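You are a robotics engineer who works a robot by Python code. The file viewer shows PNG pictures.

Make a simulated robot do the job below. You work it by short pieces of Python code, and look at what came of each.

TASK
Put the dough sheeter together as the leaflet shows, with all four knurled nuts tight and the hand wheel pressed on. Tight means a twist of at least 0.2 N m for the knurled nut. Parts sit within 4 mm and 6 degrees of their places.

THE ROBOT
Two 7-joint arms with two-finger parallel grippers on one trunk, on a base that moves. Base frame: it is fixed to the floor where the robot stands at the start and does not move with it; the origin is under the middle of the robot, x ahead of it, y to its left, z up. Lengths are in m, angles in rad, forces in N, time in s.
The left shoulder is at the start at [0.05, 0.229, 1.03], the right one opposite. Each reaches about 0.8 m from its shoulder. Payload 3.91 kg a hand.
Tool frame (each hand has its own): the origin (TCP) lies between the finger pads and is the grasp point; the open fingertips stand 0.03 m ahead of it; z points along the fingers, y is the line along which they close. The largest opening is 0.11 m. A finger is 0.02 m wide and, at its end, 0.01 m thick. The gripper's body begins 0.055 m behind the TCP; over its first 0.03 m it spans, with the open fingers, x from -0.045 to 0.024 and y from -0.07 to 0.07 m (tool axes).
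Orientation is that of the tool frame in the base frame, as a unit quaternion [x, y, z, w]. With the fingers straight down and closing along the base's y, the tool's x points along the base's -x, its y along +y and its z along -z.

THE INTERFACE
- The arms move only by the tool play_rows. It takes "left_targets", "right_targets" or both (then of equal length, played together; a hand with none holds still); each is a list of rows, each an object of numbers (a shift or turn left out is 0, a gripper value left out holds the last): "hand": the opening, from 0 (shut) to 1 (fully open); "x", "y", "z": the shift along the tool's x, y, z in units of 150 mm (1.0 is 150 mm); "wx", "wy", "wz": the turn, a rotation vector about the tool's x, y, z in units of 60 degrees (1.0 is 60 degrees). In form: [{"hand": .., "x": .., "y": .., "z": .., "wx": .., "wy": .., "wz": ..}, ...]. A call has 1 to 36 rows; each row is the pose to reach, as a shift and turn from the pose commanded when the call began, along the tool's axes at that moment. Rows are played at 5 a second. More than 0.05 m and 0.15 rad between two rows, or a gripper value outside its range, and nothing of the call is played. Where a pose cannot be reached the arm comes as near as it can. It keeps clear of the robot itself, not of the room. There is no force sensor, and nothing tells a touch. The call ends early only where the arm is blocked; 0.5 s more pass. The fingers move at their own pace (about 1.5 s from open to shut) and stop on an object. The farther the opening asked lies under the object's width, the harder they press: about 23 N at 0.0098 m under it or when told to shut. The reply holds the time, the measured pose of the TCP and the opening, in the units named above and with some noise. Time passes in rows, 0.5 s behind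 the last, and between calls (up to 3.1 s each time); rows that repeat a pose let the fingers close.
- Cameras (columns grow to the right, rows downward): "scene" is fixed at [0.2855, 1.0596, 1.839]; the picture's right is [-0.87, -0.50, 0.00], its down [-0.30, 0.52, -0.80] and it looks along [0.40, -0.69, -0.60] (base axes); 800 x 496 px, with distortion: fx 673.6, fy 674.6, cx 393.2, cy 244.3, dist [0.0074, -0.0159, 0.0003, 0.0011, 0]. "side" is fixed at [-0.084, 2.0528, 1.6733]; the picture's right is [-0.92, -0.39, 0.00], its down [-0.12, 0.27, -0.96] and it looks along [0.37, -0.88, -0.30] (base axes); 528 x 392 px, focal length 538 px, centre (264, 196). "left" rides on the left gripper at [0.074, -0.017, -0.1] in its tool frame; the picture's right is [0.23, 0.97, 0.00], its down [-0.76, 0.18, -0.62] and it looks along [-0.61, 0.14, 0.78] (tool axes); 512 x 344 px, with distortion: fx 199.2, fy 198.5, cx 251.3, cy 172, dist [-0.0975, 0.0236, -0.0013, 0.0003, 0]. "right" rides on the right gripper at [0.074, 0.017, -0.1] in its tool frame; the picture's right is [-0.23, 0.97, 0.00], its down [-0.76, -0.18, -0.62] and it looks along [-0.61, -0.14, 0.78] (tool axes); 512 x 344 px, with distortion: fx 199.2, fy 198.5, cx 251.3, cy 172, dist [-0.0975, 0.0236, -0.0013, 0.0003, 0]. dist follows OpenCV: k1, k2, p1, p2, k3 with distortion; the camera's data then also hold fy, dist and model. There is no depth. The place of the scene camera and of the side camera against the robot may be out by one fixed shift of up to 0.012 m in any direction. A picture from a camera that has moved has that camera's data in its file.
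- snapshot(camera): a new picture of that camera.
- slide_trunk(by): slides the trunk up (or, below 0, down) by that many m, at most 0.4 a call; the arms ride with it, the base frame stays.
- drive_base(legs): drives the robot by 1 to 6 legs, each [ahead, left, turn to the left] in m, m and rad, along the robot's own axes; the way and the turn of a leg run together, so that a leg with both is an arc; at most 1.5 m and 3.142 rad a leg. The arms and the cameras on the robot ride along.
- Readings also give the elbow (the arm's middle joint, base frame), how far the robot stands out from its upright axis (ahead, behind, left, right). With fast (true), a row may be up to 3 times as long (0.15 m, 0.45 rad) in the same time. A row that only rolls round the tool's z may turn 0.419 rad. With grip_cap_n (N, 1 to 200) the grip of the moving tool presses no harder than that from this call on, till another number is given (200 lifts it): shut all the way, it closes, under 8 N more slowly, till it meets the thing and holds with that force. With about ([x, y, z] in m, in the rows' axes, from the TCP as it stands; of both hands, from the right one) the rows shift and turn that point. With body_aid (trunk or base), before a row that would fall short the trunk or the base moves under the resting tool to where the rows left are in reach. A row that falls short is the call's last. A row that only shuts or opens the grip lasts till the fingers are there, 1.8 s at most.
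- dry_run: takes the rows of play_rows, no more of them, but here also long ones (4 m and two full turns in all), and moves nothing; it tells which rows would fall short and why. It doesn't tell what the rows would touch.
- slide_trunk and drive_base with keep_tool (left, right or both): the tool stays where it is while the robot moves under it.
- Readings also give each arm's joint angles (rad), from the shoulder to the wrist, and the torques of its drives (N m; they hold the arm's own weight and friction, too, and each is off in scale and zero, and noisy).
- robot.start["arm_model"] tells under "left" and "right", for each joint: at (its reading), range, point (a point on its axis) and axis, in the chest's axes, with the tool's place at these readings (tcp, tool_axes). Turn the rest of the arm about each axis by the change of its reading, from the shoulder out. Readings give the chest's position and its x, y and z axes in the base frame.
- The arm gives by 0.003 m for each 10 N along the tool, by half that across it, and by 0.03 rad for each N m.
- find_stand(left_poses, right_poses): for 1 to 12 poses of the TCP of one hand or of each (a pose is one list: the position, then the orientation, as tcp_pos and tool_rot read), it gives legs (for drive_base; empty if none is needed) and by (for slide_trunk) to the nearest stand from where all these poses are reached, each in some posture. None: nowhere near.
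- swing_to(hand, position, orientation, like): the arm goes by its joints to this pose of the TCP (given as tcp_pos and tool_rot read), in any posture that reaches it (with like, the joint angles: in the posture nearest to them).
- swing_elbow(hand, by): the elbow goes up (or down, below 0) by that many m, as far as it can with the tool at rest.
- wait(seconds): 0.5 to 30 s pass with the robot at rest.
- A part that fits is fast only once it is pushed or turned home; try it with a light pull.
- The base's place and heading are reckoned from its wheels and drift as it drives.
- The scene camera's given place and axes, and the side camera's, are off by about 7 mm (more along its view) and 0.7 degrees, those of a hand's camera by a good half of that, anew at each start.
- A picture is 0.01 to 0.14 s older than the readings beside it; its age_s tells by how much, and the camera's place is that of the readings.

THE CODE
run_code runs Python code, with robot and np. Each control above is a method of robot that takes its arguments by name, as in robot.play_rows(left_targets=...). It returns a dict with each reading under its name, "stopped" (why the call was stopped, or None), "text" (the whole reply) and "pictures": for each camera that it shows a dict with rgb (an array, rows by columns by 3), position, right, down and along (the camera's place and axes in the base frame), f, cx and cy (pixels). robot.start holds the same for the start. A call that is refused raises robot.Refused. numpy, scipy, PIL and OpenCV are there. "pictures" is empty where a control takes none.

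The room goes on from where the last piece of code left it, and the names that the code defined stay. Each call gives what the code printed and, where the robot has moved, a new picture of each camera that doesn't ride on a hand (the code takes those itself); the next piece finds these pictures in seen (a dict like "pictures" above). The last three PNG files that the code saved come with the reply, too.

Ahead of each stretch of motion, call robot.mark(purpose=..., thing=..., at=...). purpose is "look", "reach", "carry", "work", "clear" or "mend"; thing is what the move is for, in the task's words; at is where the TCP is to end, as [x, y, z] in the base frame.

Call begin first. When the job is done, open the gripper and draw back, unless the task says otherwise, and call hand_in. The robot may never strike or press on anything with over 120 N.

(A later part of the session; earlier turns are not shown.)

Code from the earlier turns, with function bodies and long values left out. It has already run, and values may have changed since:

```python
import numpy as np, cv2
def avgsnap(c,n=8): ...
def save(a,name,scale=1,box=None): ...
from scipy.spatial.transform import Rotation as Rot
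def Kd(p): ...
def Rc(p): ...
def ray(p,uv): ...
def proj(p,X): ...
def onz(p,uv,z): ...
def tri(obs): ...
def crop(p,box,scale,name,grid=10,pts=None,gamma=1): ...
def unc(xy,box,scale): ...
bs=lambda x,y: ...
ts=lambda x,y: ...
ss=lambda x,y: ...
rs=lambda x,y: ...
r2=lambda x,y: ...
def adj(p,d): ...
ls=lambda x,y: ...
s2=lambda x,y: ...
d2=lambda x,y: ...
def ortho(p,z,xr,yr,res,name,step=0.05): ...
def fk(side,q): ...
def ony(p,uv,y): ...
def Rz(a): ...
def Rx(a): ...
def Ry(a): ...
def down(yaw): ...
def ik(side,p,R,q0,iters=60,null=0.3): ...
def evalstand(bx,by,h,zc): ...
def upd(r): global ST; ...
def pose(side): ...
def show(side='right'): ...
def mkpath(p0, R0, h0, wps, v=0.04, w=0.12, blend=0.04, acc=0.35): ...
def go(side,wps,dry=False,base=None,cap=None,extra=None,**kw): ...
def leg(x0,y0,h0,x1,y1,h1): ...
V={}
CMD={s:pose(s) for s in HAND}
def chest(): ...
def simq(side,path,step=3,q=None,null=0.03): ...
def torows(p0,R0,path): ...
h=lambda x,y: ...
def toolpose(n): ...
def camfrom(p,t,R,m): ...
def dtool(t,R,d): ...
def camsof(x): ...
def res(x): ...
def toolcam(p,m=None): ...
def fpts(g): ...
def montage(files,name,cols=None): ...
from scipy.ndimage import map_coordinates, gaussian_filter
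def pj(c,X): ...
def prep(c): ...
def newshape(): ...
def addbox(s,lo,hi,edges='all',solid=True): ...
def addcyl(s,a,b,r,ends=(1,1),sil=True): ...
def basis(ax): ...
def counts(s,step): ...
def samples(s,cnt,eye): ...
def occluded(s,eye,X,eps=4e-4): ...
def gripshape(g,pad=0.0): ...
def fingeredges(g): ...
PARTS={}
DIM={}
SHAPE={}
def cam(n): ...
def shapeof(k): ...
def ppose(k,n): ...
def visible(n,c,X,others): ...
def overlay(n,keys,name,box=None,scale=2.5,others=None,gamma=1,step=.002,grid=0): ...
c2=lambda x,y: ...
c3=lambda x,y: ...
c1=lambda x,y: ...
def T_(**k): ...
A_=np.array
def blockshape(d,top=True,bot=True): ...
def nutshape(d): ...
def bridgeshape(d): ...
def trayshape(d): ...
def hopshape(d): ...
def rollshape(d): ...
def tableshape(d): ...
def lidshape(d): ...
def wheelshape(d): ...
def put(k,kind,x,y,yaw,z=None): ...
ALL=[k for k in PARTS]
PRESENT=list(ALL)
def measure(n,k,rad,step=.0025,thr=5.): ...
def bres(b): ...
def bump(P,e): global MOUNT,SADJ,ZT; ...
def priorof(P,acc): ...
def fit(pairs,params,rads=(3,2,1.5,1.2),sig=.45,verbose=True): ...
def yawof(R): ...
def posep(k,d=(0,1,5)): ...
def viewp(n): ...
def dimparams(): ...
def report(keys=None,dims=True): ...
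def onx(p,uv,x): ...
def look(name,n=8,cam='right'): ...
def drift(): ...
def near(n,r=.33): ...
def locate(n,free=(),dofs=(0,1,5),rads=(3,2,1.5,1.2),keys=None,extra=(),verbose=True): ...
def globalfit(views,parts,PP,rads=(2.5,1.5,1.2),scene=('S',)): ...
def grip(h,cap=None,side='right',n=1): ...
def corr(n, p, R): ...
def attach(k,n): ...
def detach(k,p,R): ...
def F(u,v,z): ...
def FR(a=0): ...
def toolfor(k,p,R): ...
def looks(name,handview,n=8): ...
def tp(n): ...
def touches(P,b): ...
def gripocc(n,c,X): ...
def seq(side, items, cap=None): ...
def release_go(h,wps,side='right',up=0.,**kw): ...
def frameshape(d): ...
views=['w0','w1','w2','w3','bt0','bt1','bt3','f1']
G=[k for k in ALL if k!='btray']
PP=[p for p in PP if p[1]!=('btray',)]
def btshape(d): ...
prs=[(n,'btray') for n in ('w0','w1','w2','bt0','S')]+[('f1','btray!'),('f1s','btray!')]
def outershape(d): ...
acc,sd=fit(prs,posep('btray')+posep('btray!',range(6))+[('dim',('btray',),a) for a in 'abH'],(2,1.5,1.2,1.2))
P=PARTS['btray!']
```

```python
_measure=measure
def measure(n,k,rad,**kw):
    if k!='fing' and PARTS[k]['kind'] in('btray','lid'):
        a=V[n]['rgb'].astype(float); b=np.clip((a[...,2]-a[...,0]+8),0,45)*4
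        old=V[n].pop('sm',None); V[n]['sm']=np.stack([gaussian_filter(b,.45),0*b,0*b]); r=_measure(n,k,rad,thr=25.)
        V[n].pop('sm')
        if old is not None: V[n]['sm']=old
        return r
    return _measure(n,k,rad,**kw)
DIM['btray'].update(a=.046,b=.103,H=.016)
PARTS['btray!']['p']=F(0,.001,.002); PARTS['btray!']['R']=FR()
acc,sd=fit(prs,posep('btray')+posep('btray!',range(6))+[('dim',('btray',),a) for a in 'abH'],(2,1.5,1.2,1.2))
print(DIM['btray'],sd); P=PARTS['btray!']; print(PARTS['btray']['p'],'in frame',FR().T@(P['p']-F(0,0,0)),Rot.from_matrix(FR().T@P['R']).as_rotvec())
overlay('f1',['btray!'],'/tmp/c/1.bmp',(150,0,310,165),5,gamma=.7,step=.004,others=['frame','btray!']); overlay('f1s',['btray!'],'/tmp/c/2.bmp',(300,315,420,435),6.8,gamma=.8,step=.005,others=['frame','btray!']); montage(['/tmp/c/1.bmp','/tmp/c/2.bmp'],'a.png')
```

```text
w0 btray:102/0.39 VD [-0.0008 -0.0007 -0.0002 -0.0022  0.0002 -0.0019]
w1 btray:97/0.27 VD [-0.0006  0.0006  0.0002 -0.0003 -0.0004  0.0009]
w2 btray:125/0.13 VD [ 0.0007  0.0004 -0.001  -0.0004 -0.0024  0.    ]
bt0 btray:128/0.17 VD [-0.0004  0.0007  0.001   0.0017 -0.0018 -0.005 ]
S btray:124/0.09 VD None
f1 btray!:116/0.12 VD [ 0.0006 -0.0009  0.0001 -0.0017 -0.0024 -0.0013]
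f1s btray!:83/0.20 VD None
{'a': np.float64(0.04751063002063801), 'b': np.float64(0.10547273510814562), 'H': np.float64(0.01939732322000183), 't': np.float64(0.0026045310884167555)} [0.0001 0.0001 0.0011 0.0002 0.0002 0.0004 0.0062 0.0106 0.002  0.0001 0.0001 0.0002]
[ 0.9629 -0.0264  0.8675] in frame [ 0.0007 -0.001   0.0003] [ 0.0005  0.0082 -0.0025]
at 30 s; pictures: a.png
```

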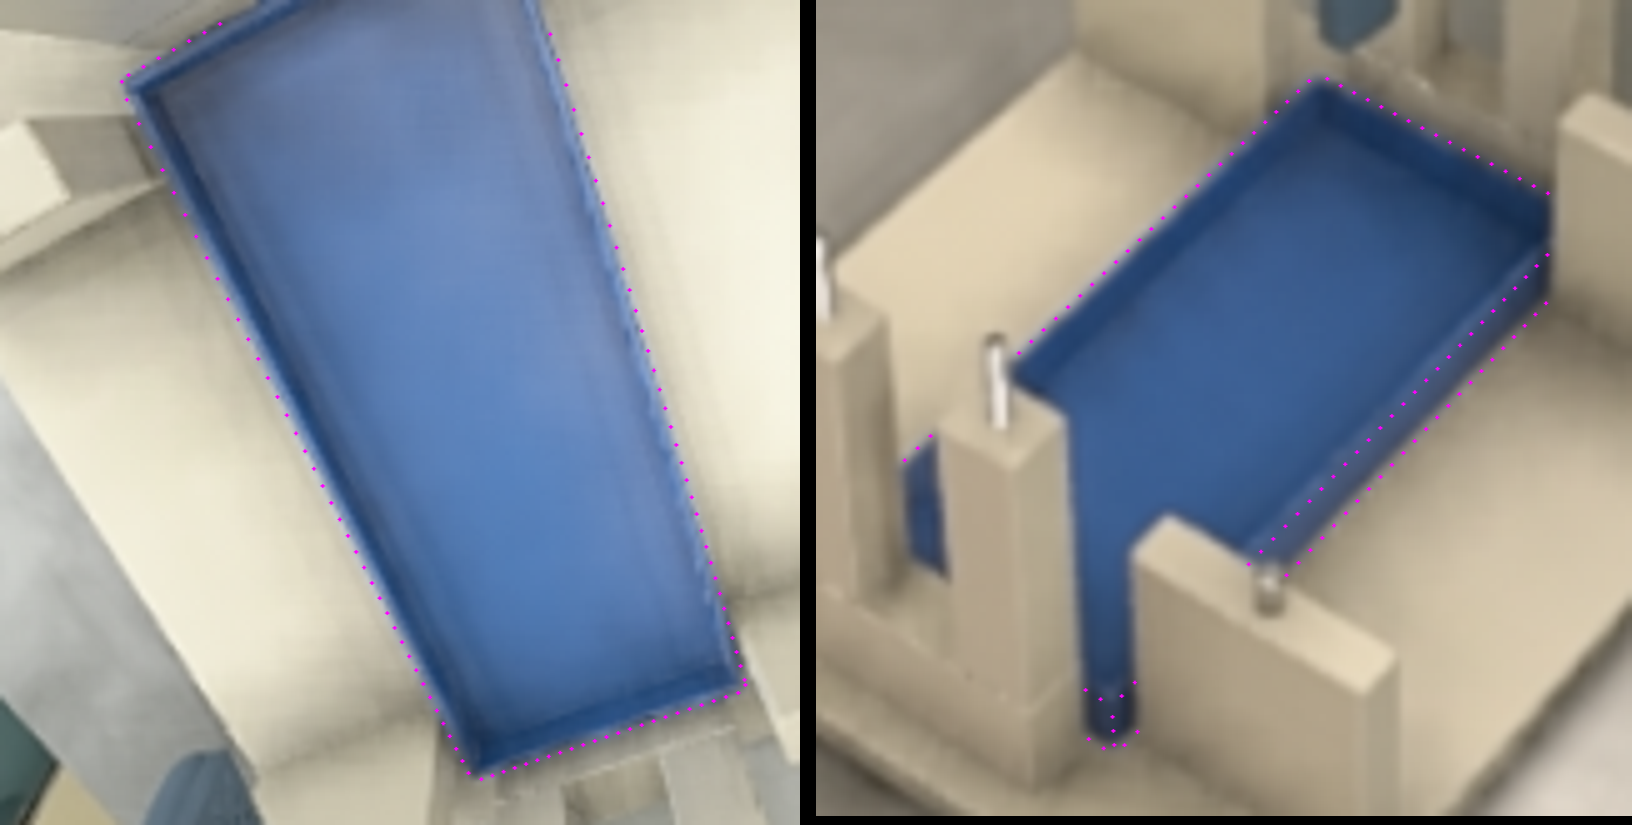

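```python
DIM['btray'].update(a=.047,b=.1045,H=.018)
def gy(k,off=0): return down(np.radians(yawof(PARTS[k]['R'])+off))
b=PARTS['brass1']['p']; robot.mark(purpose='reach',thing='brass bearing block',at=[float(b[0]),float(b[1]),0.91])
pc,Rcm=CMD['right']; Rg=gy('brass1',-180)
wps=[((.77,.12,1.07),down(np.radians(-130)),.6),((.795,-.27,1.02),down(np.radians(-180)),.38),((b[0],b[1],.955),Rg,.37)]
go('right',wps,blend=.08); show(); drift()
look('b1a'); locate('b1a',free=['brass1']); report(['brass1'],False); overlay('b1a',PRESENT,'a.png',(0,0,512,260),2.9,gamma=.8,step=.003)
```

```text
t 35.1 right [ 0.7921 -0.3586  0.9557] x [ 0.9859 -0.1675 -0.0018] z [-0.0022 -0.0018 -1.    ] gap 0.0418 
  q [1.611, 2.063, -1.576, 1.649, -1.587, 1.602, 0.195] tau [-1.98, -0.99, 4.27, 0.2, -0.09, 0.04, 0.37] elbow [0.496, -0.3437, 1.137] chest [0.3471, 0.1502, 1.1425]
reading-cmd mm [-1.8 -3.5  0.7] mrad [-1.8  2.2  1.6]
b1a white2:118/0.37 black1:62/0.47 black2:83/0.18 brass1:180/0.19 nutC:60/0.82 bridge1:96/0.43 roll2:140/0.22 table1:197/0.25 table2:12/0.51 wheel:36/0.13 VD [-0.0002 -0.0012  0.0013 -0.0005 -0.0048 -0.0037]
  brass1 [ 0.7937 -0.3552  0.8674] yaw -9.82
at 35 s; pictures: scene, side, a.png
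```

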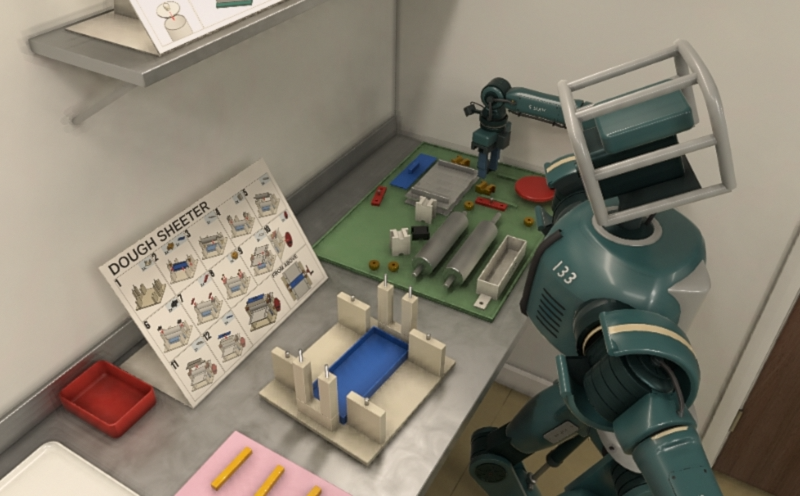

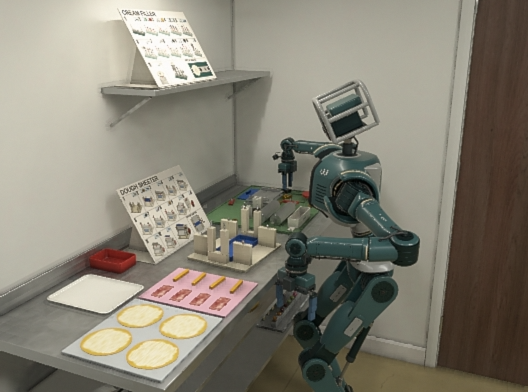

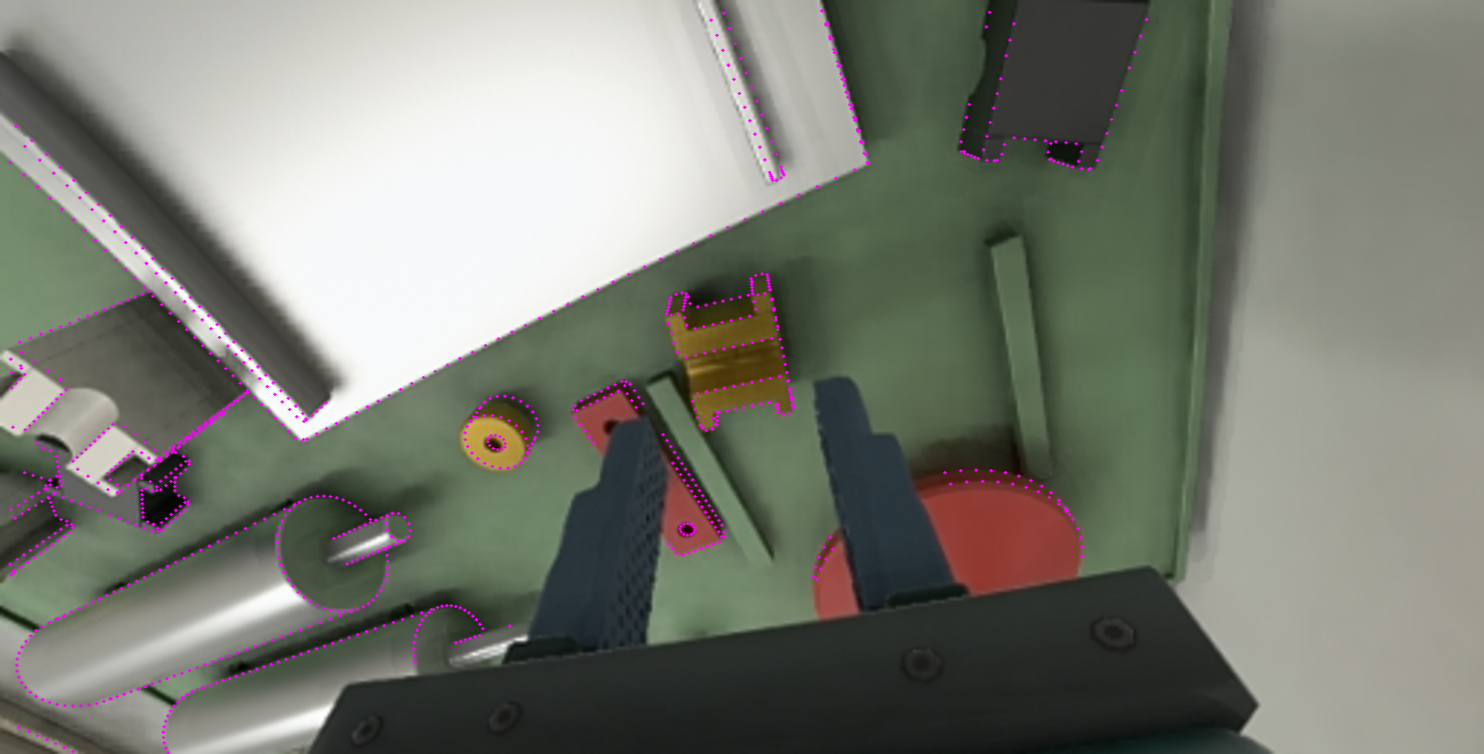

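```python
def ribshape(d):
    s=newshape(); addbox(s,A_([-d['a'],-d['b'],0]),A_([d['a'],d['b'],d['H']]),'t'); return s
SHAPE['rib']=ribshape; DIM['rib']=dict(a=.05,b=.004,H=.008)
C={n:cam(n) for n in ['w0','w2','w3','b1a','S']}
g=lambda x,y: np.array([x/2.9-.5,y/2.9-.5])
print('rib1',T_(b1a=g(659,379),w3=c3(445,982)),T_(b1a=g(764,561),w3=c3(155,1160)),'rib2',T_(b1a=g(1006,242),w3=c3(680,1243)))
put('rib1','rib',.7465,-.3255,1.3,.8674); put('rib2','rib',.748,-.4515,1.3,.8674)
for n in V:
    if 'parts' in V[n]: V[n]['parts']=V[n]['parts']+['rib1','rib2']
PRESENT+=['rib1','rib2']; G+=['rib1','rib2']
views=['w0','w1','w2','w3','bt0','bt1','bt3','f1','b1a']
_dp=dimparams
def dimparams(): return _dp()+[('dim',('rib',),a) for a in 'abH']
PP+=posep('rib1')+posep('rib2')
V['b1a']['sp']=(.0015,.003); V['f1']['sp']=(.0015,.003)
globalfit(views,G,PP); report(G)
overlay('b1a',PRESENT,'a.png',(140,0,450,220),4.8,gamma=.8,step=.003)
```

```text
rib1 (array([ 0.7932, -0.3269,  0.8728]), np.float64(0.5)) (array([ 0.6943, -0.3283,  0.8718]), np.float64(0.6)) rib2 (array([ 0.7948, -0.4459,  0.8757]), np.float64(0.6))
w0 frame:627/0.22 white1:91/0.21 white2:90/0.21 black1:62/0.17 brass1:55/0.13 brass2:43/0.17 nutA:35/0.10 nutB:35/0.16 nutC:33/0.17 bridge1:87/0.13 bridge2:83/0.18 hopper:120/0.19 roll1:146/0.16 roll2:135/0.16 table1:205/0.35 table2:80/0.35 lid:58/0.66 rib1:31/0.10 fing:187/0.18 VD [-0.0004 -0.0009 -0.0002 -0.0011  0.0002 -0.0018]
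w1 frame:556/0.15 white1:109/0.12 white2:108/0.19 black1:87/0.14 nutA:50/0.23 nutB:46/0.21 nutC:36/0.15 bridge1:11/0.10 bridge2:92/0.15 hopper:12/0.25 roll1:150/0.17 roll2:152/0.17 table1:139/0.44 table2:73/0.31 lid:72/0.44 fing:172/0.15 VD [-0.0002  0.0004  0.0003  0.0007 -0.0002  0.0011]
w2 white1:169/0.08 white2:164/0.20 black1:114/0.20 nutB:11/0.42 nutD:41/0.21 bridge1:42/0.13 bridge2:123/0.13 hopper:168/0.13 roll1:117/0.10 roll2:77/0.14 table1:158/0.18 table2:113/0.12 lid:14/0.90 wheel:93/0.14 rib1:23/0.11 fing:193/0.26 VD [ 0.0008  0.0004 -0.0011 -0.0003 -0.0025  0.0001]
w3 white2:99/0.14 black2:32/0.14 brass1:118/0.20 nutC:58/0.17 bridge1:147/0.10 hopper:190/0.16 roll1:117/0.16 roll2:110/0.22 table1:309/0.11 table2:74/0.18 lid:81/0.79 wheel:34/0.09 rib1:68/0.06 fing:166/0.20 VD [ 0.0007  0.0003 -0.0002  0.0016 -0.0019  0.0005]
bt0 white1:169/0.15 white2:37/0.15 black1:29/0.14 nutA:67/0.17 nutB:70/0.16 bridge2:48/0.21 hopper:130/0.38 roll1:44/0.07 roll2:113/0.15 fing:169/0.29 VD [-0.0007  0.0007  0.001   0.0021 -0.0026 -0.004 ]
bt1 white1:264/0.16 nutA:69/0.12 nutB:92/0.17 hopper:57/0.32 roll1:10/0.10 roll2:32/0.20 fing:110/0.30 VD [-0.0004 -0.0004  0.      0.0004 -0.002   0.0005]
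bt3 frame:131/0.10 fing:110/0.28 VD [-0.0003  0.0015  0.002  -0.0026 -0.0084  0.0014]
f1 frame:666/0.20 roll2:3/0.19 fing:173/0.18 VD [ 0.0011 -0.0012  0.0003 -0.0008 -0.0022 -0.0019]
b1a frame:47/0.14 white1:30/0.18 white2:134/0.22 black1:59/0.15 black2:84/0.13 brass1:181/0.18 nutC:69/0.18 bridge1:94/0.11 roll1:63/0.11 roll2:139/0.15 table1:195/0.13 wheel:38/0.14 rib1:84/0.06 rib2:46/0.42 fing:148/0.39 VD [ 0.0005 -0.0017  0.0006  0.0019  0.0013 -0.0024]
S frame:967/0.23 white1:110/0.24 white2:101/0.26 black1:70/0.29 black2:53/0.26 brass1:66/0.27 brass2:53/0.31 nutA:43/0.38 nutB:42/0.31 nutC:38/0.22 nutD:39/0.30 bridge1:102/0.18 bridge2:103/0.17 hopper:291/0.38 roll1:155/0.19 roll2:133/0.24 table1:256/0.44 table2:108/0.33 lid:88/0.64 wheel:113/0.25 rib1:41/0.20 rib2:17/0.84 VD None
MOUNT [ 0.004   0.0002  0.0001  0.0005 -0.0017  0.0043] [0.0001 0.0002 0.0002 0.0007 0.001  0.0011] SADJ [-0.0032  0.002  -0.0087 -0.0007  0.0144 -0.0101] dg [np.float64(0.5), np.float64(0.5), np.float64(0.28), np.float64(0.46), np.float64(0.23), np.float64(0.2), np.float64(0.42), np.float64(0.53), np.float64(0.48)]
   frame [0.7412 0.3518 0.8725] yaw -6.18
  white1 [ 0.8645 -0.0232  0.8668] yaw 40.89
  white2 [ 0.8723 -0.168   0.8668] yaw 6.22
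  black1 [ 0.8501 -0.0976  0.8668] yaw 33.71
  black2 [ 0.8364 -0.4625  0.8668] yaw -24.63
  brass1 [ 0.7939 -0.3555  0.8668] yaw -9.79
  brass2 [ 0.9058 -0.4426  0.8668] yaw -11.93
    nutA [0.8435 0.0438 0.8668] yaw 0.00
    nutB [0.8837 0.0606 0.8668] yaw 0.00
    nutC [ 0.7987 -0.2628  0.8668] yaw 0.00
    nutD [ 0.6436 -0.2722  0.8668] yaw 0.00
 bridge1 [ 0.756  -0.305   0.8668] yaw 2.61
 bridge2 [ 1.0199 -0.1919  0.8668] yaw -73.64
  hopper [ 0.6303 -0.0678  0.8668] yaw 1.37
   roll1 [ 0.7091 -0.0735  0.8908] yaw 0.92
   roll2 [ 0.7838 -0.0724  0.8908] yaw 0.95
  table1 [ 0.893  -0.306   0.8847] yaw 0.92
  table2 [ 0.8931 -0.308   0.8668] yaw 0.89
     lid [ 1.0028 -0.3499  0.8668] yaw 0.79
   wheel [ 0.6727 -0.4     0.8668] yaw -161.77
    rib1 [ 0.7454 -0.3274  0.8674] yaw 0.92
    rib2 [ 0.7446 -0.4516  0.8674] yaw 0.54
frame {'pa': 124.0, 'pb': 139.3, 'pt': 10.0, 'vp': 118.1, 'pv': 9.4, 'us': 27.8, 'pu': 11.8, 'hs': 34.2, 'hp': 126.0, 'ls': 27.7, 'rs': 2.7, 'w0': 50.3, 'w1': 121.4, 'vw': 91.8, 'wv': 7.5, 'hw': 75.3, 'up': 87.8, 'lp': 12.5, 'rp': 4.0}
white {'a': 20.9, 'b': 16.0, 'c': 15.1, 'f': 10.7, 'H': 52.1, 'g': 6.7}
brass {'a': 20.9, 'b': 16.0, 'c': 15.1, 'f': 10.7, 'H': 19.1, 'g': 6.7}
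black {'a': 20.9, 'b': 16.0, 'c': 15.1, 'f': 10.7, 'H': 19.2, 'g': 6.7}
nut {'r': 11.4, 'H': 15.2, 'rh': 3.2}
bridge {'a': 39.8, 'b': 11.0, 'H': 7.9, 'lp': 12.1, 'rp': 3.5, 'us': 27.8, 'rh': 3.2}
btray {'a': 47.0, 'b': 104.5, 'H': 18.0, 't': 2.6}
hopper {'a': 23.9, 'b': 89.7, 'H': 38.1, 't': 3.0, 'ta': 12.0, 'tb': 131.7, 'tt': 2.7, 'vh': 118.1, 'rh': 4.4}
roll1 {'b': 99.9, 'r': 25.0, 'l1': 136.0, 'l2': 170.8, 'rs': 5.9}
roll2 {'b': 99.9, 'r': 25.0, 'l1': 136.0, 'l2': 135.8, 'rs': 5.9}
table {'a': 60.1, 'b': 105.4, 'H': 3.0, 'r0': -52.3, 'r1': 52.5, 'vr': 82.5, 'tr': 1.5, 'hr': 13.4, 'uh': -0.2, 'vh': 91.4, 'rh': 4.9}
lid {'a': 28.0, 'b': 95.3, 'z0': 5.0, 'H': 2.8, 'ha': 5.6, 'hb': 25.0, 'hh': 15.4}
wheel {'z0': 21.0, 'z1': 27.8, 'r': 54.8, 'e': 40.2, 'z2': 68.6, 'rh': 8.4, 'rb': 14.0}
rib {'a': 50.8, 'b': 4.7, 'H': 6.2}
at 35 s; pictures: a.png
```

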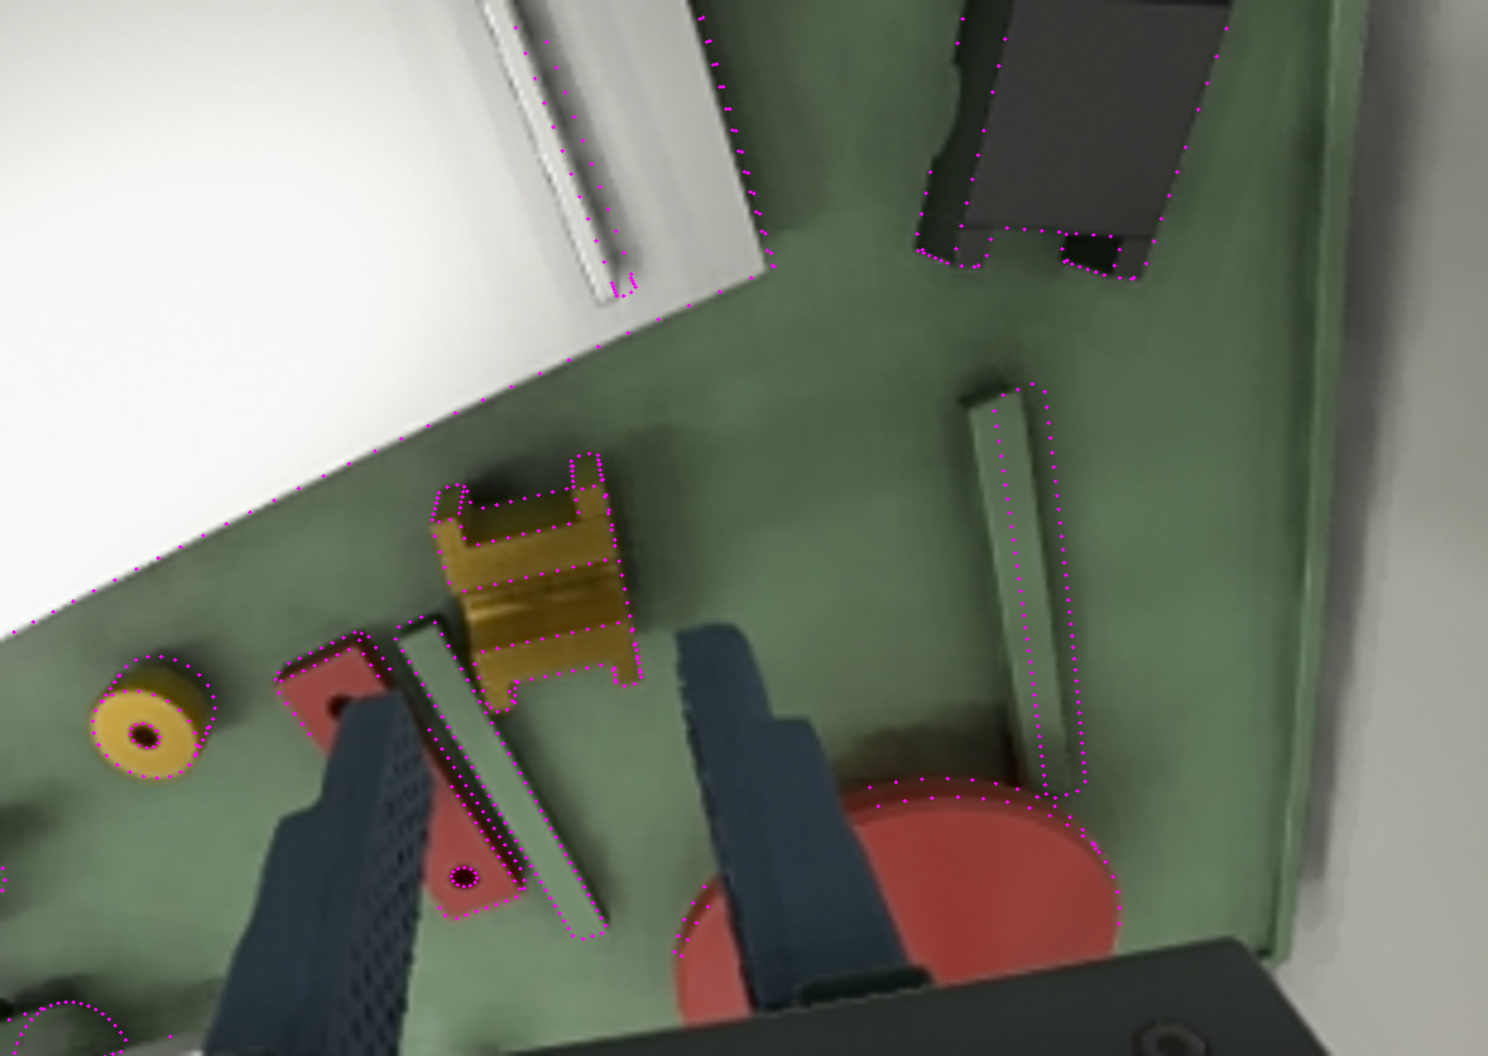

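```python
b=PARTS['brass1']['p']
p,R=corr('b1a',(b[0],b[1],.9080),gy('brass1',-180))
go('right',[(p,R,.37)],v=.02,extra=[0.]); show(); drift()
look('b1b'); V['b1b']['sp']=(.0015,.003); locate('b1b',free=['brass1'],keys=['brass1','nutC','bridge1','rib1','black2','white2','roll2','table1']); report(['brass1'],False)
attach('brass1','b1b'); overlay('b1b',V['b1b']['parts'],'a.png',(140,0,450,220),4.8,gamma=.8,step=.003)
```

```text
t 37.2 right [ 0.7931 -0.3543  0.9065] x [ 0.9859 -0.1675 -0.0018] z [-0.0022 -0.0018 -1.    ] gap 0.0317 
  q [1.592, 2.058, -1.709, 1.649, -1.588, 1.454, 0.202] tau [-1.78, 0.35, 4.16, -0.27, -0.07, 0.08, 0.25] elbow [0.4978, -0.3452, 1.1339] chest [0.346, 0.1513, 1.1385]
reading-cmd mm [-0.3 -0.5 -0.9] mrad [0.  3.4 0.1]
b1b brass1:183/0.24 nutC:81/0.19 bridge1:60/0.18 rib1:38/0.07 black2:94/0.22 white2:64/0.42 roll2:97/0.19 table1:147/0.13 VD [ 0.0006 -0.0004 -0.0002  0.0003  0.0074 -0.0017]
  brass1 [ 0.7943 -0.3543  0.8668] yaw -9.64
brass1 in tool [ 0.0005 -0.0001  0.0404] [-3.1391  0.0028  0.0091]
at 37 s; pictures: scene, side, a.png
```

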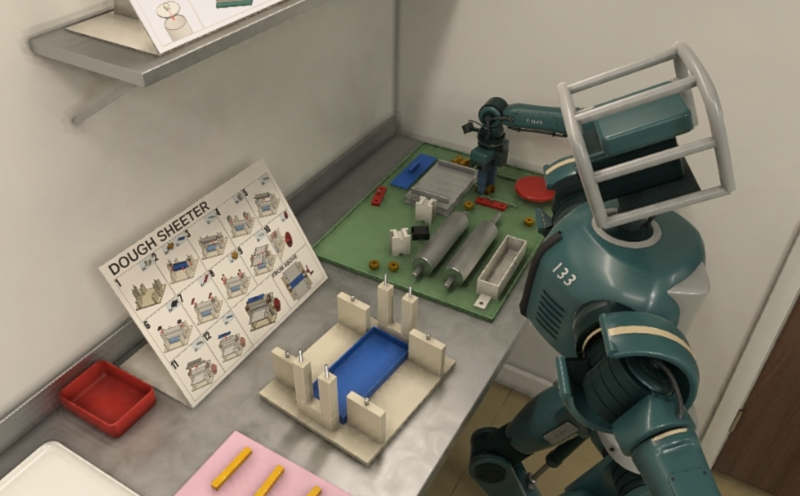

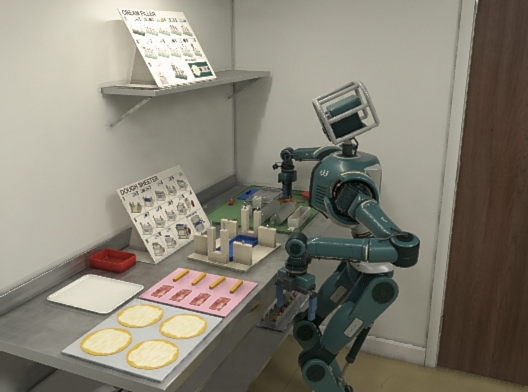

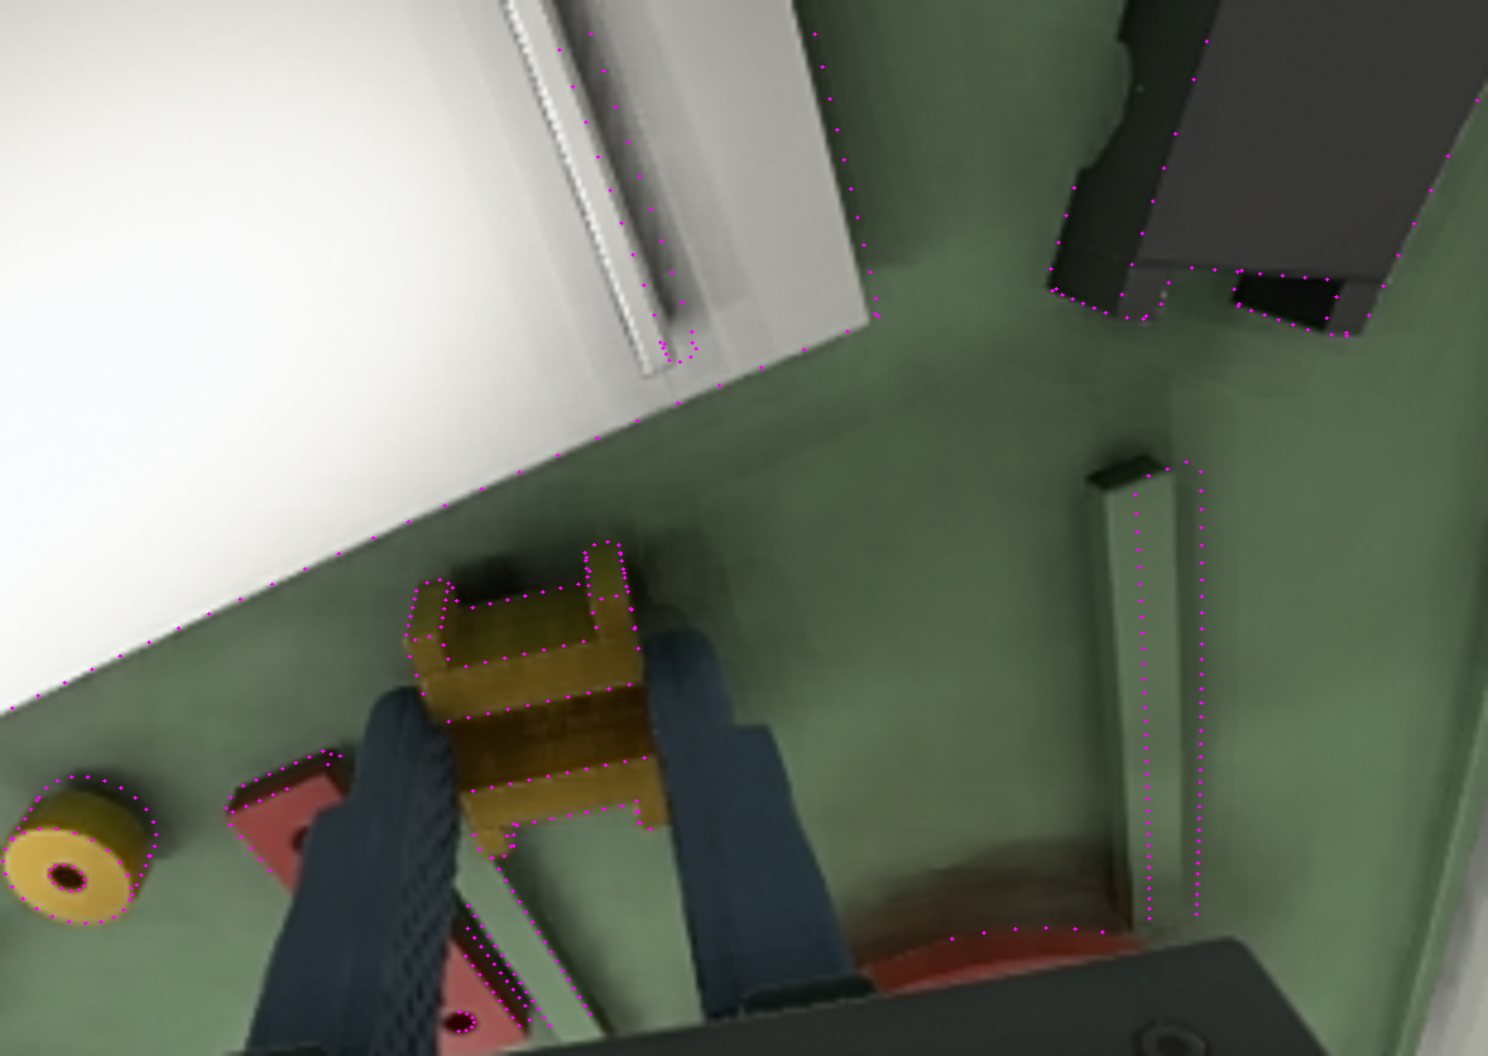

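```python
DIM['lid'].update(a=.0257,b=.0917,H=.006); put('lid','lid',1.0002,-.3471,.95,.8674); PARTS['rib2']['p'][1]=-.4478
fd=DIM['frame']
pt,Rt=toolfor('brass1',F(0,fd['vp'],fd['hp']+.006),FR()); pc,Rcm=CMD['right']
wps=[(pc+[0,0,.08],Rcm),((.80,-.18,1.07),Rcm),((.775,.2,1.09),Rt),(pt+[0,0,.045],Rt),(pt,Rt,None,.5)]
path=go('right',wps,dry=True,blend=.06); simq('right',path,5)
print(robot.dry_run(right_targets=torows(pc,Rcm,path[2::3]+[(pt,Rt,0),(pt-[0,0,.07],Rt,0)]))['text'])
```

```text
29 rows: every row is in reach
[ 0.793 -0.354  0.914] e 0.0000 [ 1.56  2.06 -1.67  1.66 -1.58  1.46  0.21] elb [ 0.49 -0.34  1.14]
[ 0.797 -0.267  1.029] e 0.0000 [ 1.37  2.02 -1.19  1.87 -1.43  1.73  0.5 ] elb [ 0.51 -0.34  1.17]
[ 0.794 -0.082  1.075] e 0.0000 [ 1.22  1.58 -0.76  2.12 -1.32  1.95  1.18] elb [ 0.63 -0.31  1.15]
[0.781 0.112 1.085] e 0.0000 [ 1.66  0.94 -1.2   2.04 -1.31  1.94  1.72] elb [ 0.77 -0.17  1.16]
[0.767 0.306 1.09 ] e 0.0000 [ 1.87  0.34 -1.52  1.56 -1.28  1.73  1.8 ] elb [0.78 0.01 1.23]
[0.754 0.468 1.073] e 0.0000 [ 1.87 -0.26 -1.65  0.75 -1.25  1.68  1.57] elb [0.7  0.17 1.22]
[0.754 0.469 1.045] e 0.0000 [ 1.83 -0.25 -1.68  0.8  -1.26  1.63  1.59] elb [0.71 0.17 1.21]
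every row is in reach
at 37 s; pictures: scene, side
```

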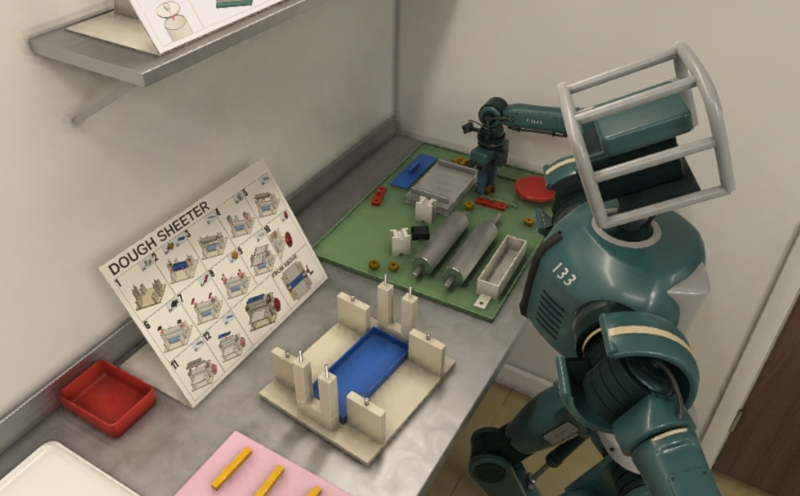

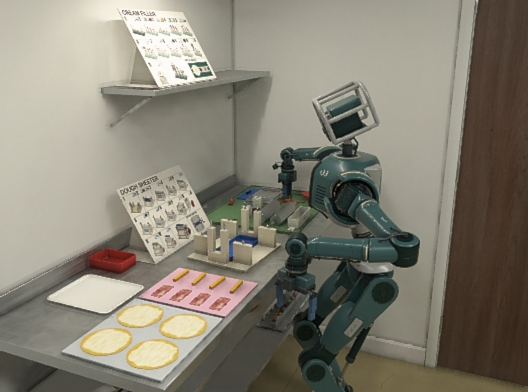

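```python
robot.mark(purpose='carry',thing='brass bearing block',at=[float(pt[0]),float(pt[1]),0.975])
go('right',wps,blend=.06); show(); drift()
def inframe(k,n):
    p,R=ppose(k,n); e=FR().T@(p-F(0,0,0)); w=Rot.from_matrix(FR().T@R).as_euler('zyx')
    print(k,'in frame mm',np.round(e*1000,2),'yaw,pitch,roll deg',np.round(np.degrees(w),2)); return e,R
def look2(n):
    look(n); V[n]['sp']=(.002,.004)
look2('b1c'); 
acc,sd=fit([('b1c','frame'),('b1c','brass1@')],viewp('b1c')+posep('brass1@',(0,1,2,4)),(5,3,2,1.5)); print(acc,sd)
inframe('brass1@','b1c'); overlay('b1c',PRESENT,'a.png',(0,0,512,260),2.9,gamma=1.2,step=.003); overlay('b1c',PRESENT,'b.png',(190,60,330,200),8,gamma=1.2,step=.002)
```

```text
t 43.3 right [0.7528 0.4686 1.0456] x [ 0.9944 -0.1058 -0.0017] z [-0.0023 -0.0059 -1.    ] gap 0.0317 
  q [1.778, -0.241, -1.567, 0.806, -1.388, 1.682, 1.604] tau [17.94, 1.98, 2.88, -1.87, -0.03, 0.05, 0.29] elbow [0.7109, 0.1755, 1.2015] chest [0.3461, 0.1513, 1.1382]
reading-cmd mm [-0.8 -0.6  0.8] mrad [-4.  -3.7  3.7]
b1c frame:606/0.29 brass1@:185/0.21 VD [ 0.002  -0.0015  0.     -0.0028 -0.0014  0.0009]
[ 0.002  -0.0015  0.     -0.0028 -0.0014  0.0009  0.0001 -0.      0.0002  0.0086] [0.0002 0.0001 0.0003 0.001  0.0012 0.0006 0.0003 0.0001 0.0004 0.0079]
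brass1@ in frame mm [  2.31 116.64 131.76] yaw,pitch,roll deg [ 0.05 -0.59 -0.15]
at 43 s; pictures: scene, side, a.png, b.png
```

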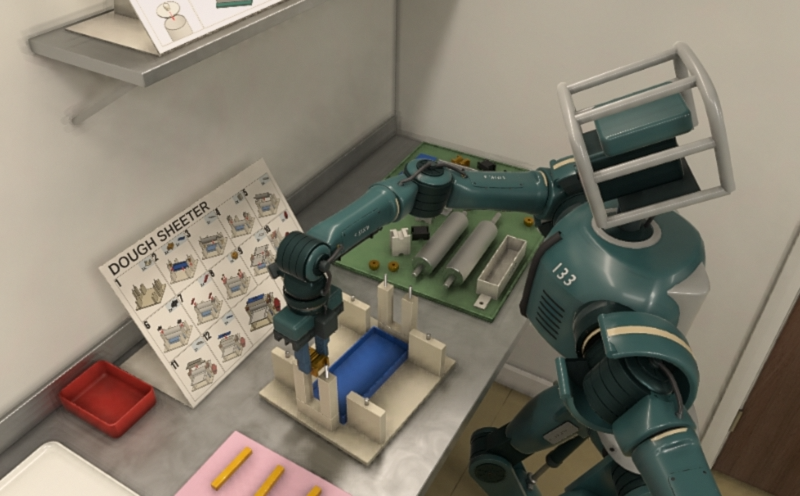

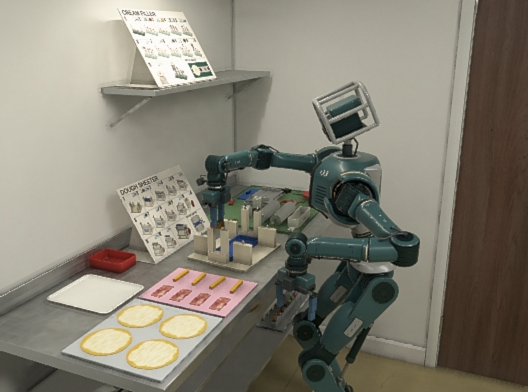

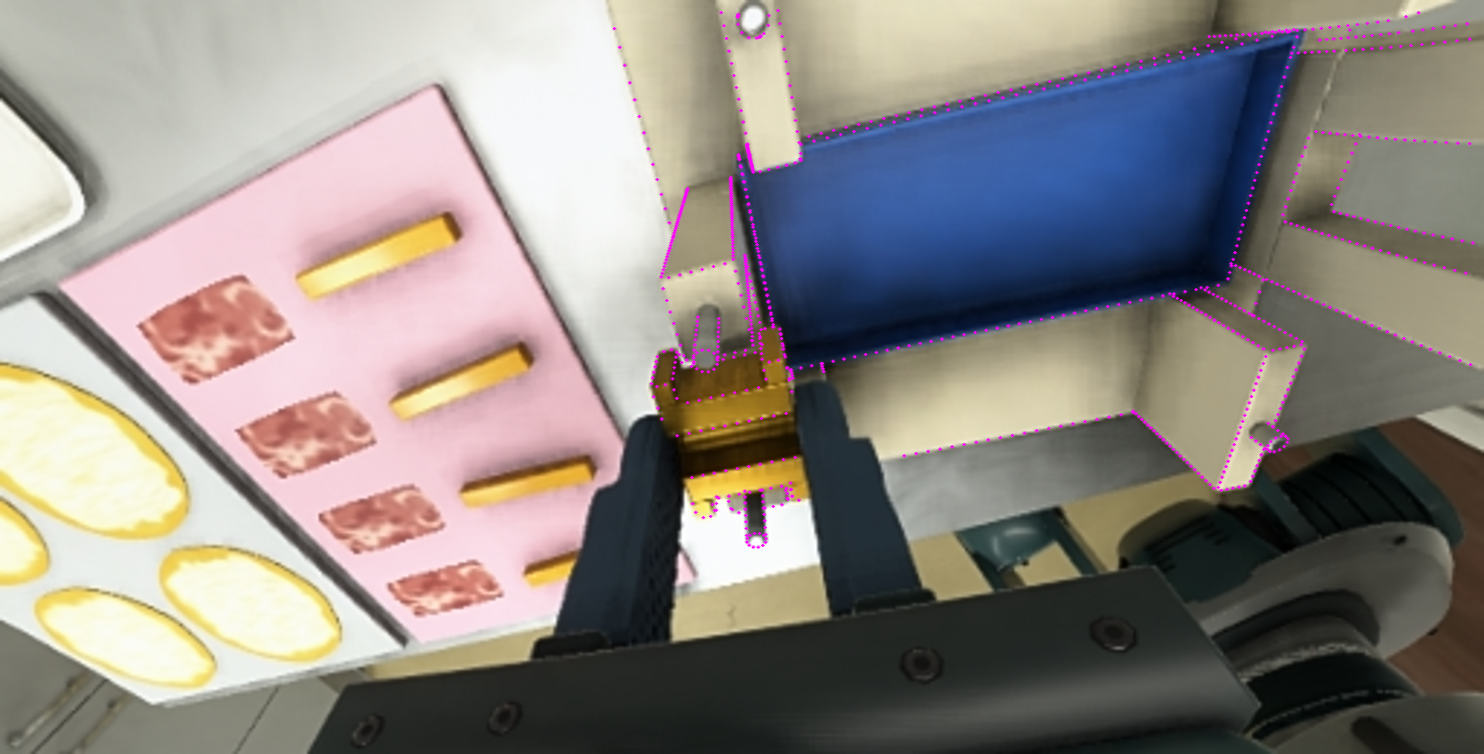

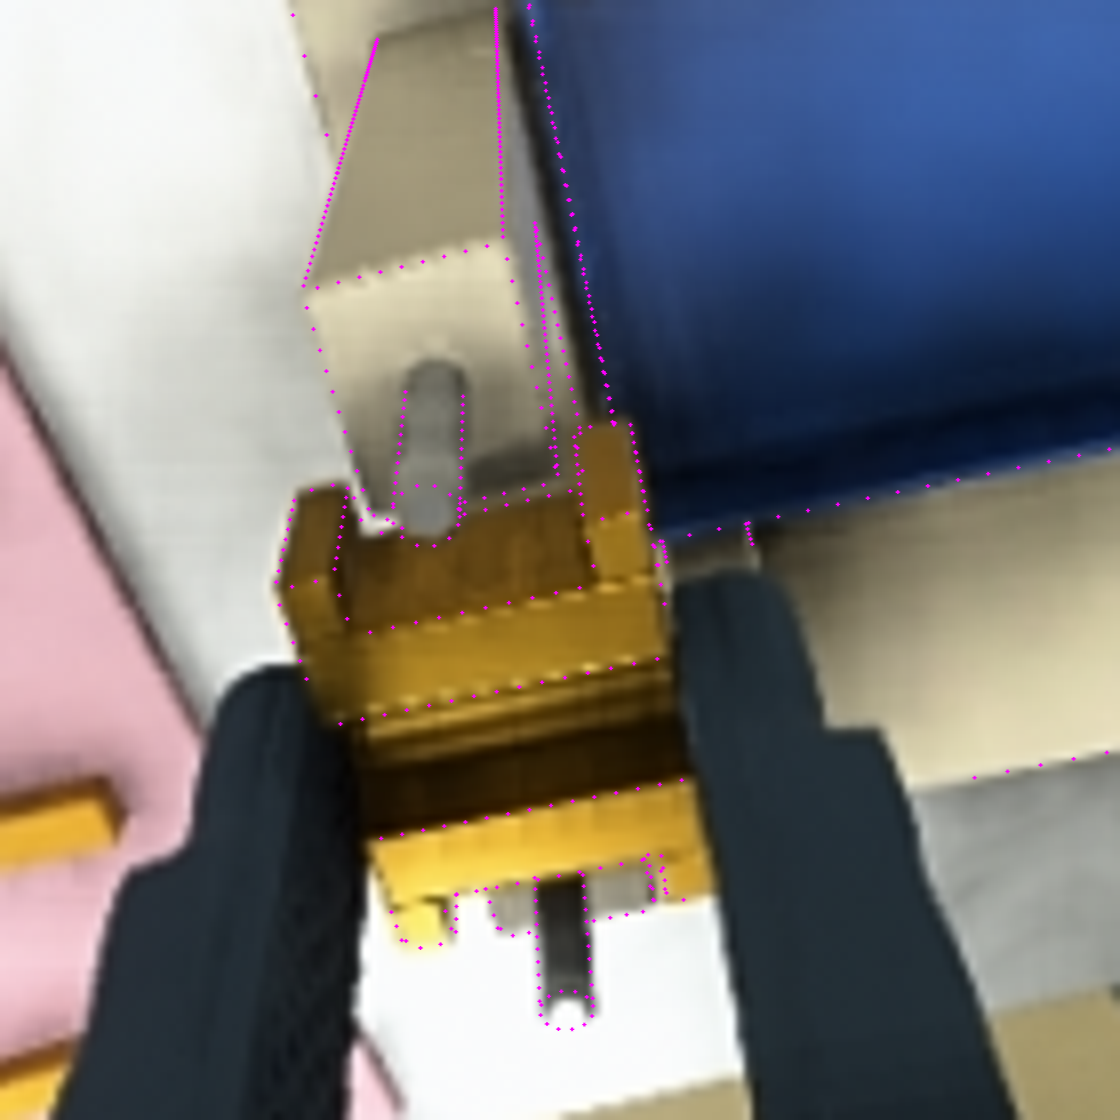

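```python
views=['w0','w1','w2','w3','bt0','bt1','bt3','f1','b1a','b1c']
G=[k for k in G if k not in('lid','table1','table2','rib2')]+['brass1@']
PP=[p for p in PP if p[1] not in (('lid',),('table1',),('table2',),('rib2',))]
PP=[('pose',tuple(k for k in p[1] if k in G),p[2]) for p in PP]
globalfit(views,G,PP+posep('brass1@',(0,1,2,4))); report(['frame'])
e,Rb=inframe('brass1@','b1c'); print(PARTS['brass1@']['p'])
overlay('b1c',PRESENT,'b.png',(190,60,330,200),8,gamma=1.2,step=.002)
```

```text
w0 frame:619/0.22 white1:92/0.20 white2:88/0.20 black1:62/0.18 brass1:57/0.16 brass2:43/0.18 nutA:35/0.10 nutB:35/0.16 nutC:34/0.13 bridge1:87/0.13 bridge2:83/0.16 hopper:120/0.20 roll1:146/0.16 roll2:134/0.17 rib1:31/0.10 fing:187/0.19 VD [-0.0006 -0.0007 -0.0001 -0.0008  0.0001 -0.0011]
w1 frame:553/0.15 white1:109/0.11 white2:107/0.22 black1:88/0.12 nutA:50/0.22 nutB:46/0.22 nutC:36/0.15 bridge1:11/0.05 bridge2:92/0.13 hopper:13/0.34 roll1:150/0.17 roll2:152/0.17 fing:174/0.14 VD [-0.0003  0.0005  0.0003  0.001  -0.0006  0.0017]
w2 white1:170/0.09 white2:159/0.17 black1:113/0.19 nutB:10/0.43 nutD:41/0.20 bridge1:42/0.13 bridge2:122/0.11 hopper:169/0.12 roll1:117/0.10 roll2:77/0.14 wheel:95/0.15 rib1:23/0.09 fing:194/0.26 VD [ 0.0007  0.0004 -0.0011  0.0001 -0.0028  0.0003]
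w3 white2:100/0.11 black2:32/0.14 brass1:117/0.22 nutC:58/0.16 bridge1:147/0.08 hopper:190/0.18 roll1:117/0.16 roll2:110/0.24 wheel:35/0.08 rib1:68/0.06 fing:166/0.18 VD [ 0.0005  0.0004 -0.0002  0.0004 -0.0017  0.0014]
bt0 white1:169/0.16 white2:38/0.16 black1:30/0.14 nutA:67/0.16 nutB:70/0.16 bridge2:48/0.19 hopper:130/0.37 roll1:42/0.07 roll2:112/0.15 fing:168/0.29 VD [-0.0006  0.0005  0.0009  0.0023 -0.0032 -0.0038]
bt1 white1:265/0.18 nutA:70/0.12 nutB:92/0.17 hopper:57/0.35 roll1:10/0.10 roll2:32/0.17 fing:112/0.34 VD [-0.0003 -0.0005 -0.0001  0.0007 -0.0024  0.0009]
bt3 frame:129/0.11 fing:110/0.27 VD [ 0.0002  0.0018  0.0022 -0.0018 -0.0073  0.0022]
f1 frame:669/0.23 roll2:3/0.14 fing:173/0.22 VD [ 0.0013 -0.001   0.0003 -0.     -0.0032 -0.0007]
b1a frame:47/0.13 white1:30/0.19 white2:135/0.17 black1:59/0.15 black2:83/0.13 brass1:180/0.17 nutC:68/0.16 bridge1:94/0.10 roll1:63/0.10 roll2:139/0.14 wheel:38/0.14 rib1:84/0.06 fing:146/0.35 VD [ 0.0002 -0.0021  0.0005  0.0013  0.0025 -0.0021]
b1c frame:600/0.24 brass1@:185/0.19 fing:168/0.48 VD [ 0.0027 -0.0013  0.0001 -0.0023 -0.0015  0.001 ]
S frame:980/0.23 white1:110/0.23 white2:102/0.27 black1:65/0.29 black2:53/0.26 brass1:67/0.29 brass2:54/0.32 nutA:43/0.37 nutB:44/0.30 nutC:38/0.23 nutD:38/0.29 bridge1:101/0.17 bridge2:103/0.17 hopper:291/0.37 roll1:155/0.19 roll2:135/0.22 wheel:116/0.25 rib1:41/0.20 VD None
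MOUNT [ 0.0039  0.0005  0.0001  0.0013 -0.0019  0.0062] [0.0001 0.0001 0.0002 0.0007 0.001  0.001 ] SADJ [-0.0021  0.0034 -0.009  -0.0011  0.0143 -0.0115] dg [np.float64(0.47), np.float64(0.45), np.float64(0.25), np.float64(0.43), np.float64(0.21), np.float64(0.15), np.float64(0.42), np.float64(0.52), np.float64(0.65), np.float64(0.04)]
   frame [0.7415 0.3521 0.8725] yaw -6.25
frame {'pa': 124.1, 'pb': 139.6, 'pt': 10.0, 'vp': 117.9, 'pv': 9.5, 'us': 27.8, 'pu': 11.8, 'hs': 34.1, 'hp': 125.5, 'ls': 27.3, 'rs': 2.7, 'w0': 50.4, 'w1': 121.4, 'vw': 91.8, 'wv': 7.6, 'hw': 75.2, 'up': 87.9, 'lp': 12.5, 'rp': 4.0}
white {'a': 20.9, 'b': 16.0, 'c': 15.0, 'f': 10.8, 'H': 52.1, 'g': 6.7}
brass {'a': 20.9, 'b': 16.0, 'c': 15.0, 'f': 10.8, 'H': 19.0, 'g': 6.7}
black {'a': 20.9, 'b': 16.0, 'c': 15.0, 'f': 10.8, 'H': 19.1, 'g': 6.7}
nut {'r': 11.5, 'H': 15.2, 'rh': 3.2}
bridge {'a': 39.8, 'b': 11.0, 'H': 7.9, 'lp': 12.1, 'rp': 3.5, 'us': 27.9, 'rh': 3.2}
btray {'a': 47.0, 'b': 104.5, 'H': 18.0, 't': 2.6}
hopper {'a': 23.9, 'b': 89.7, 'H': 38.1, 't': 3.0, 'ta': 12.0, 'tb': 131.8, 'tt': 2.7, 'vh': 118.2, 'rh': 4.4}
roll1 {'b': 100.0, 'r': 25.0, 'l1': 136.1, 'l2': 170.9, 'rs': 5.9}
roll2 {'b': 100.0, 'r': 25.0, 'l1': 136.1, 'l2': 135.9, 'rs': 5.9}
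table {'a': 60.1, 'b': 105.4, 'H': 3.0, 'r0': -52.3, 'r1': 52.5, 'vr': 82.5, 'tr': 1.5, 'hr': 13.4, 'uh': -0.2, 'vh': 91.4, 'rh': 4.9}
lid {'a': 25.7, 'b': 91.7, 'z0': 5.0, 'H': 6.0, 'ha': 5.6, 'hb': 25.0, 'hh': 15.4}
wheel {'z0': 21.0, 'z1': 27.8, 'r': 54.9, 'e': 40.0, 'z2': 68.8, 'rh': 8.4, 'rb': 14.0}
rib {'a': 50.9, 'b': 4.7, 'H': 6.0}
brass1@ in frame mm [  2.42 116.5  131.84] yaw,pitch,roll deg [ 0.13 -0.71 -0.12]
[0.0006 0.     0.0406]
at 43 s; pictures: b.png
```

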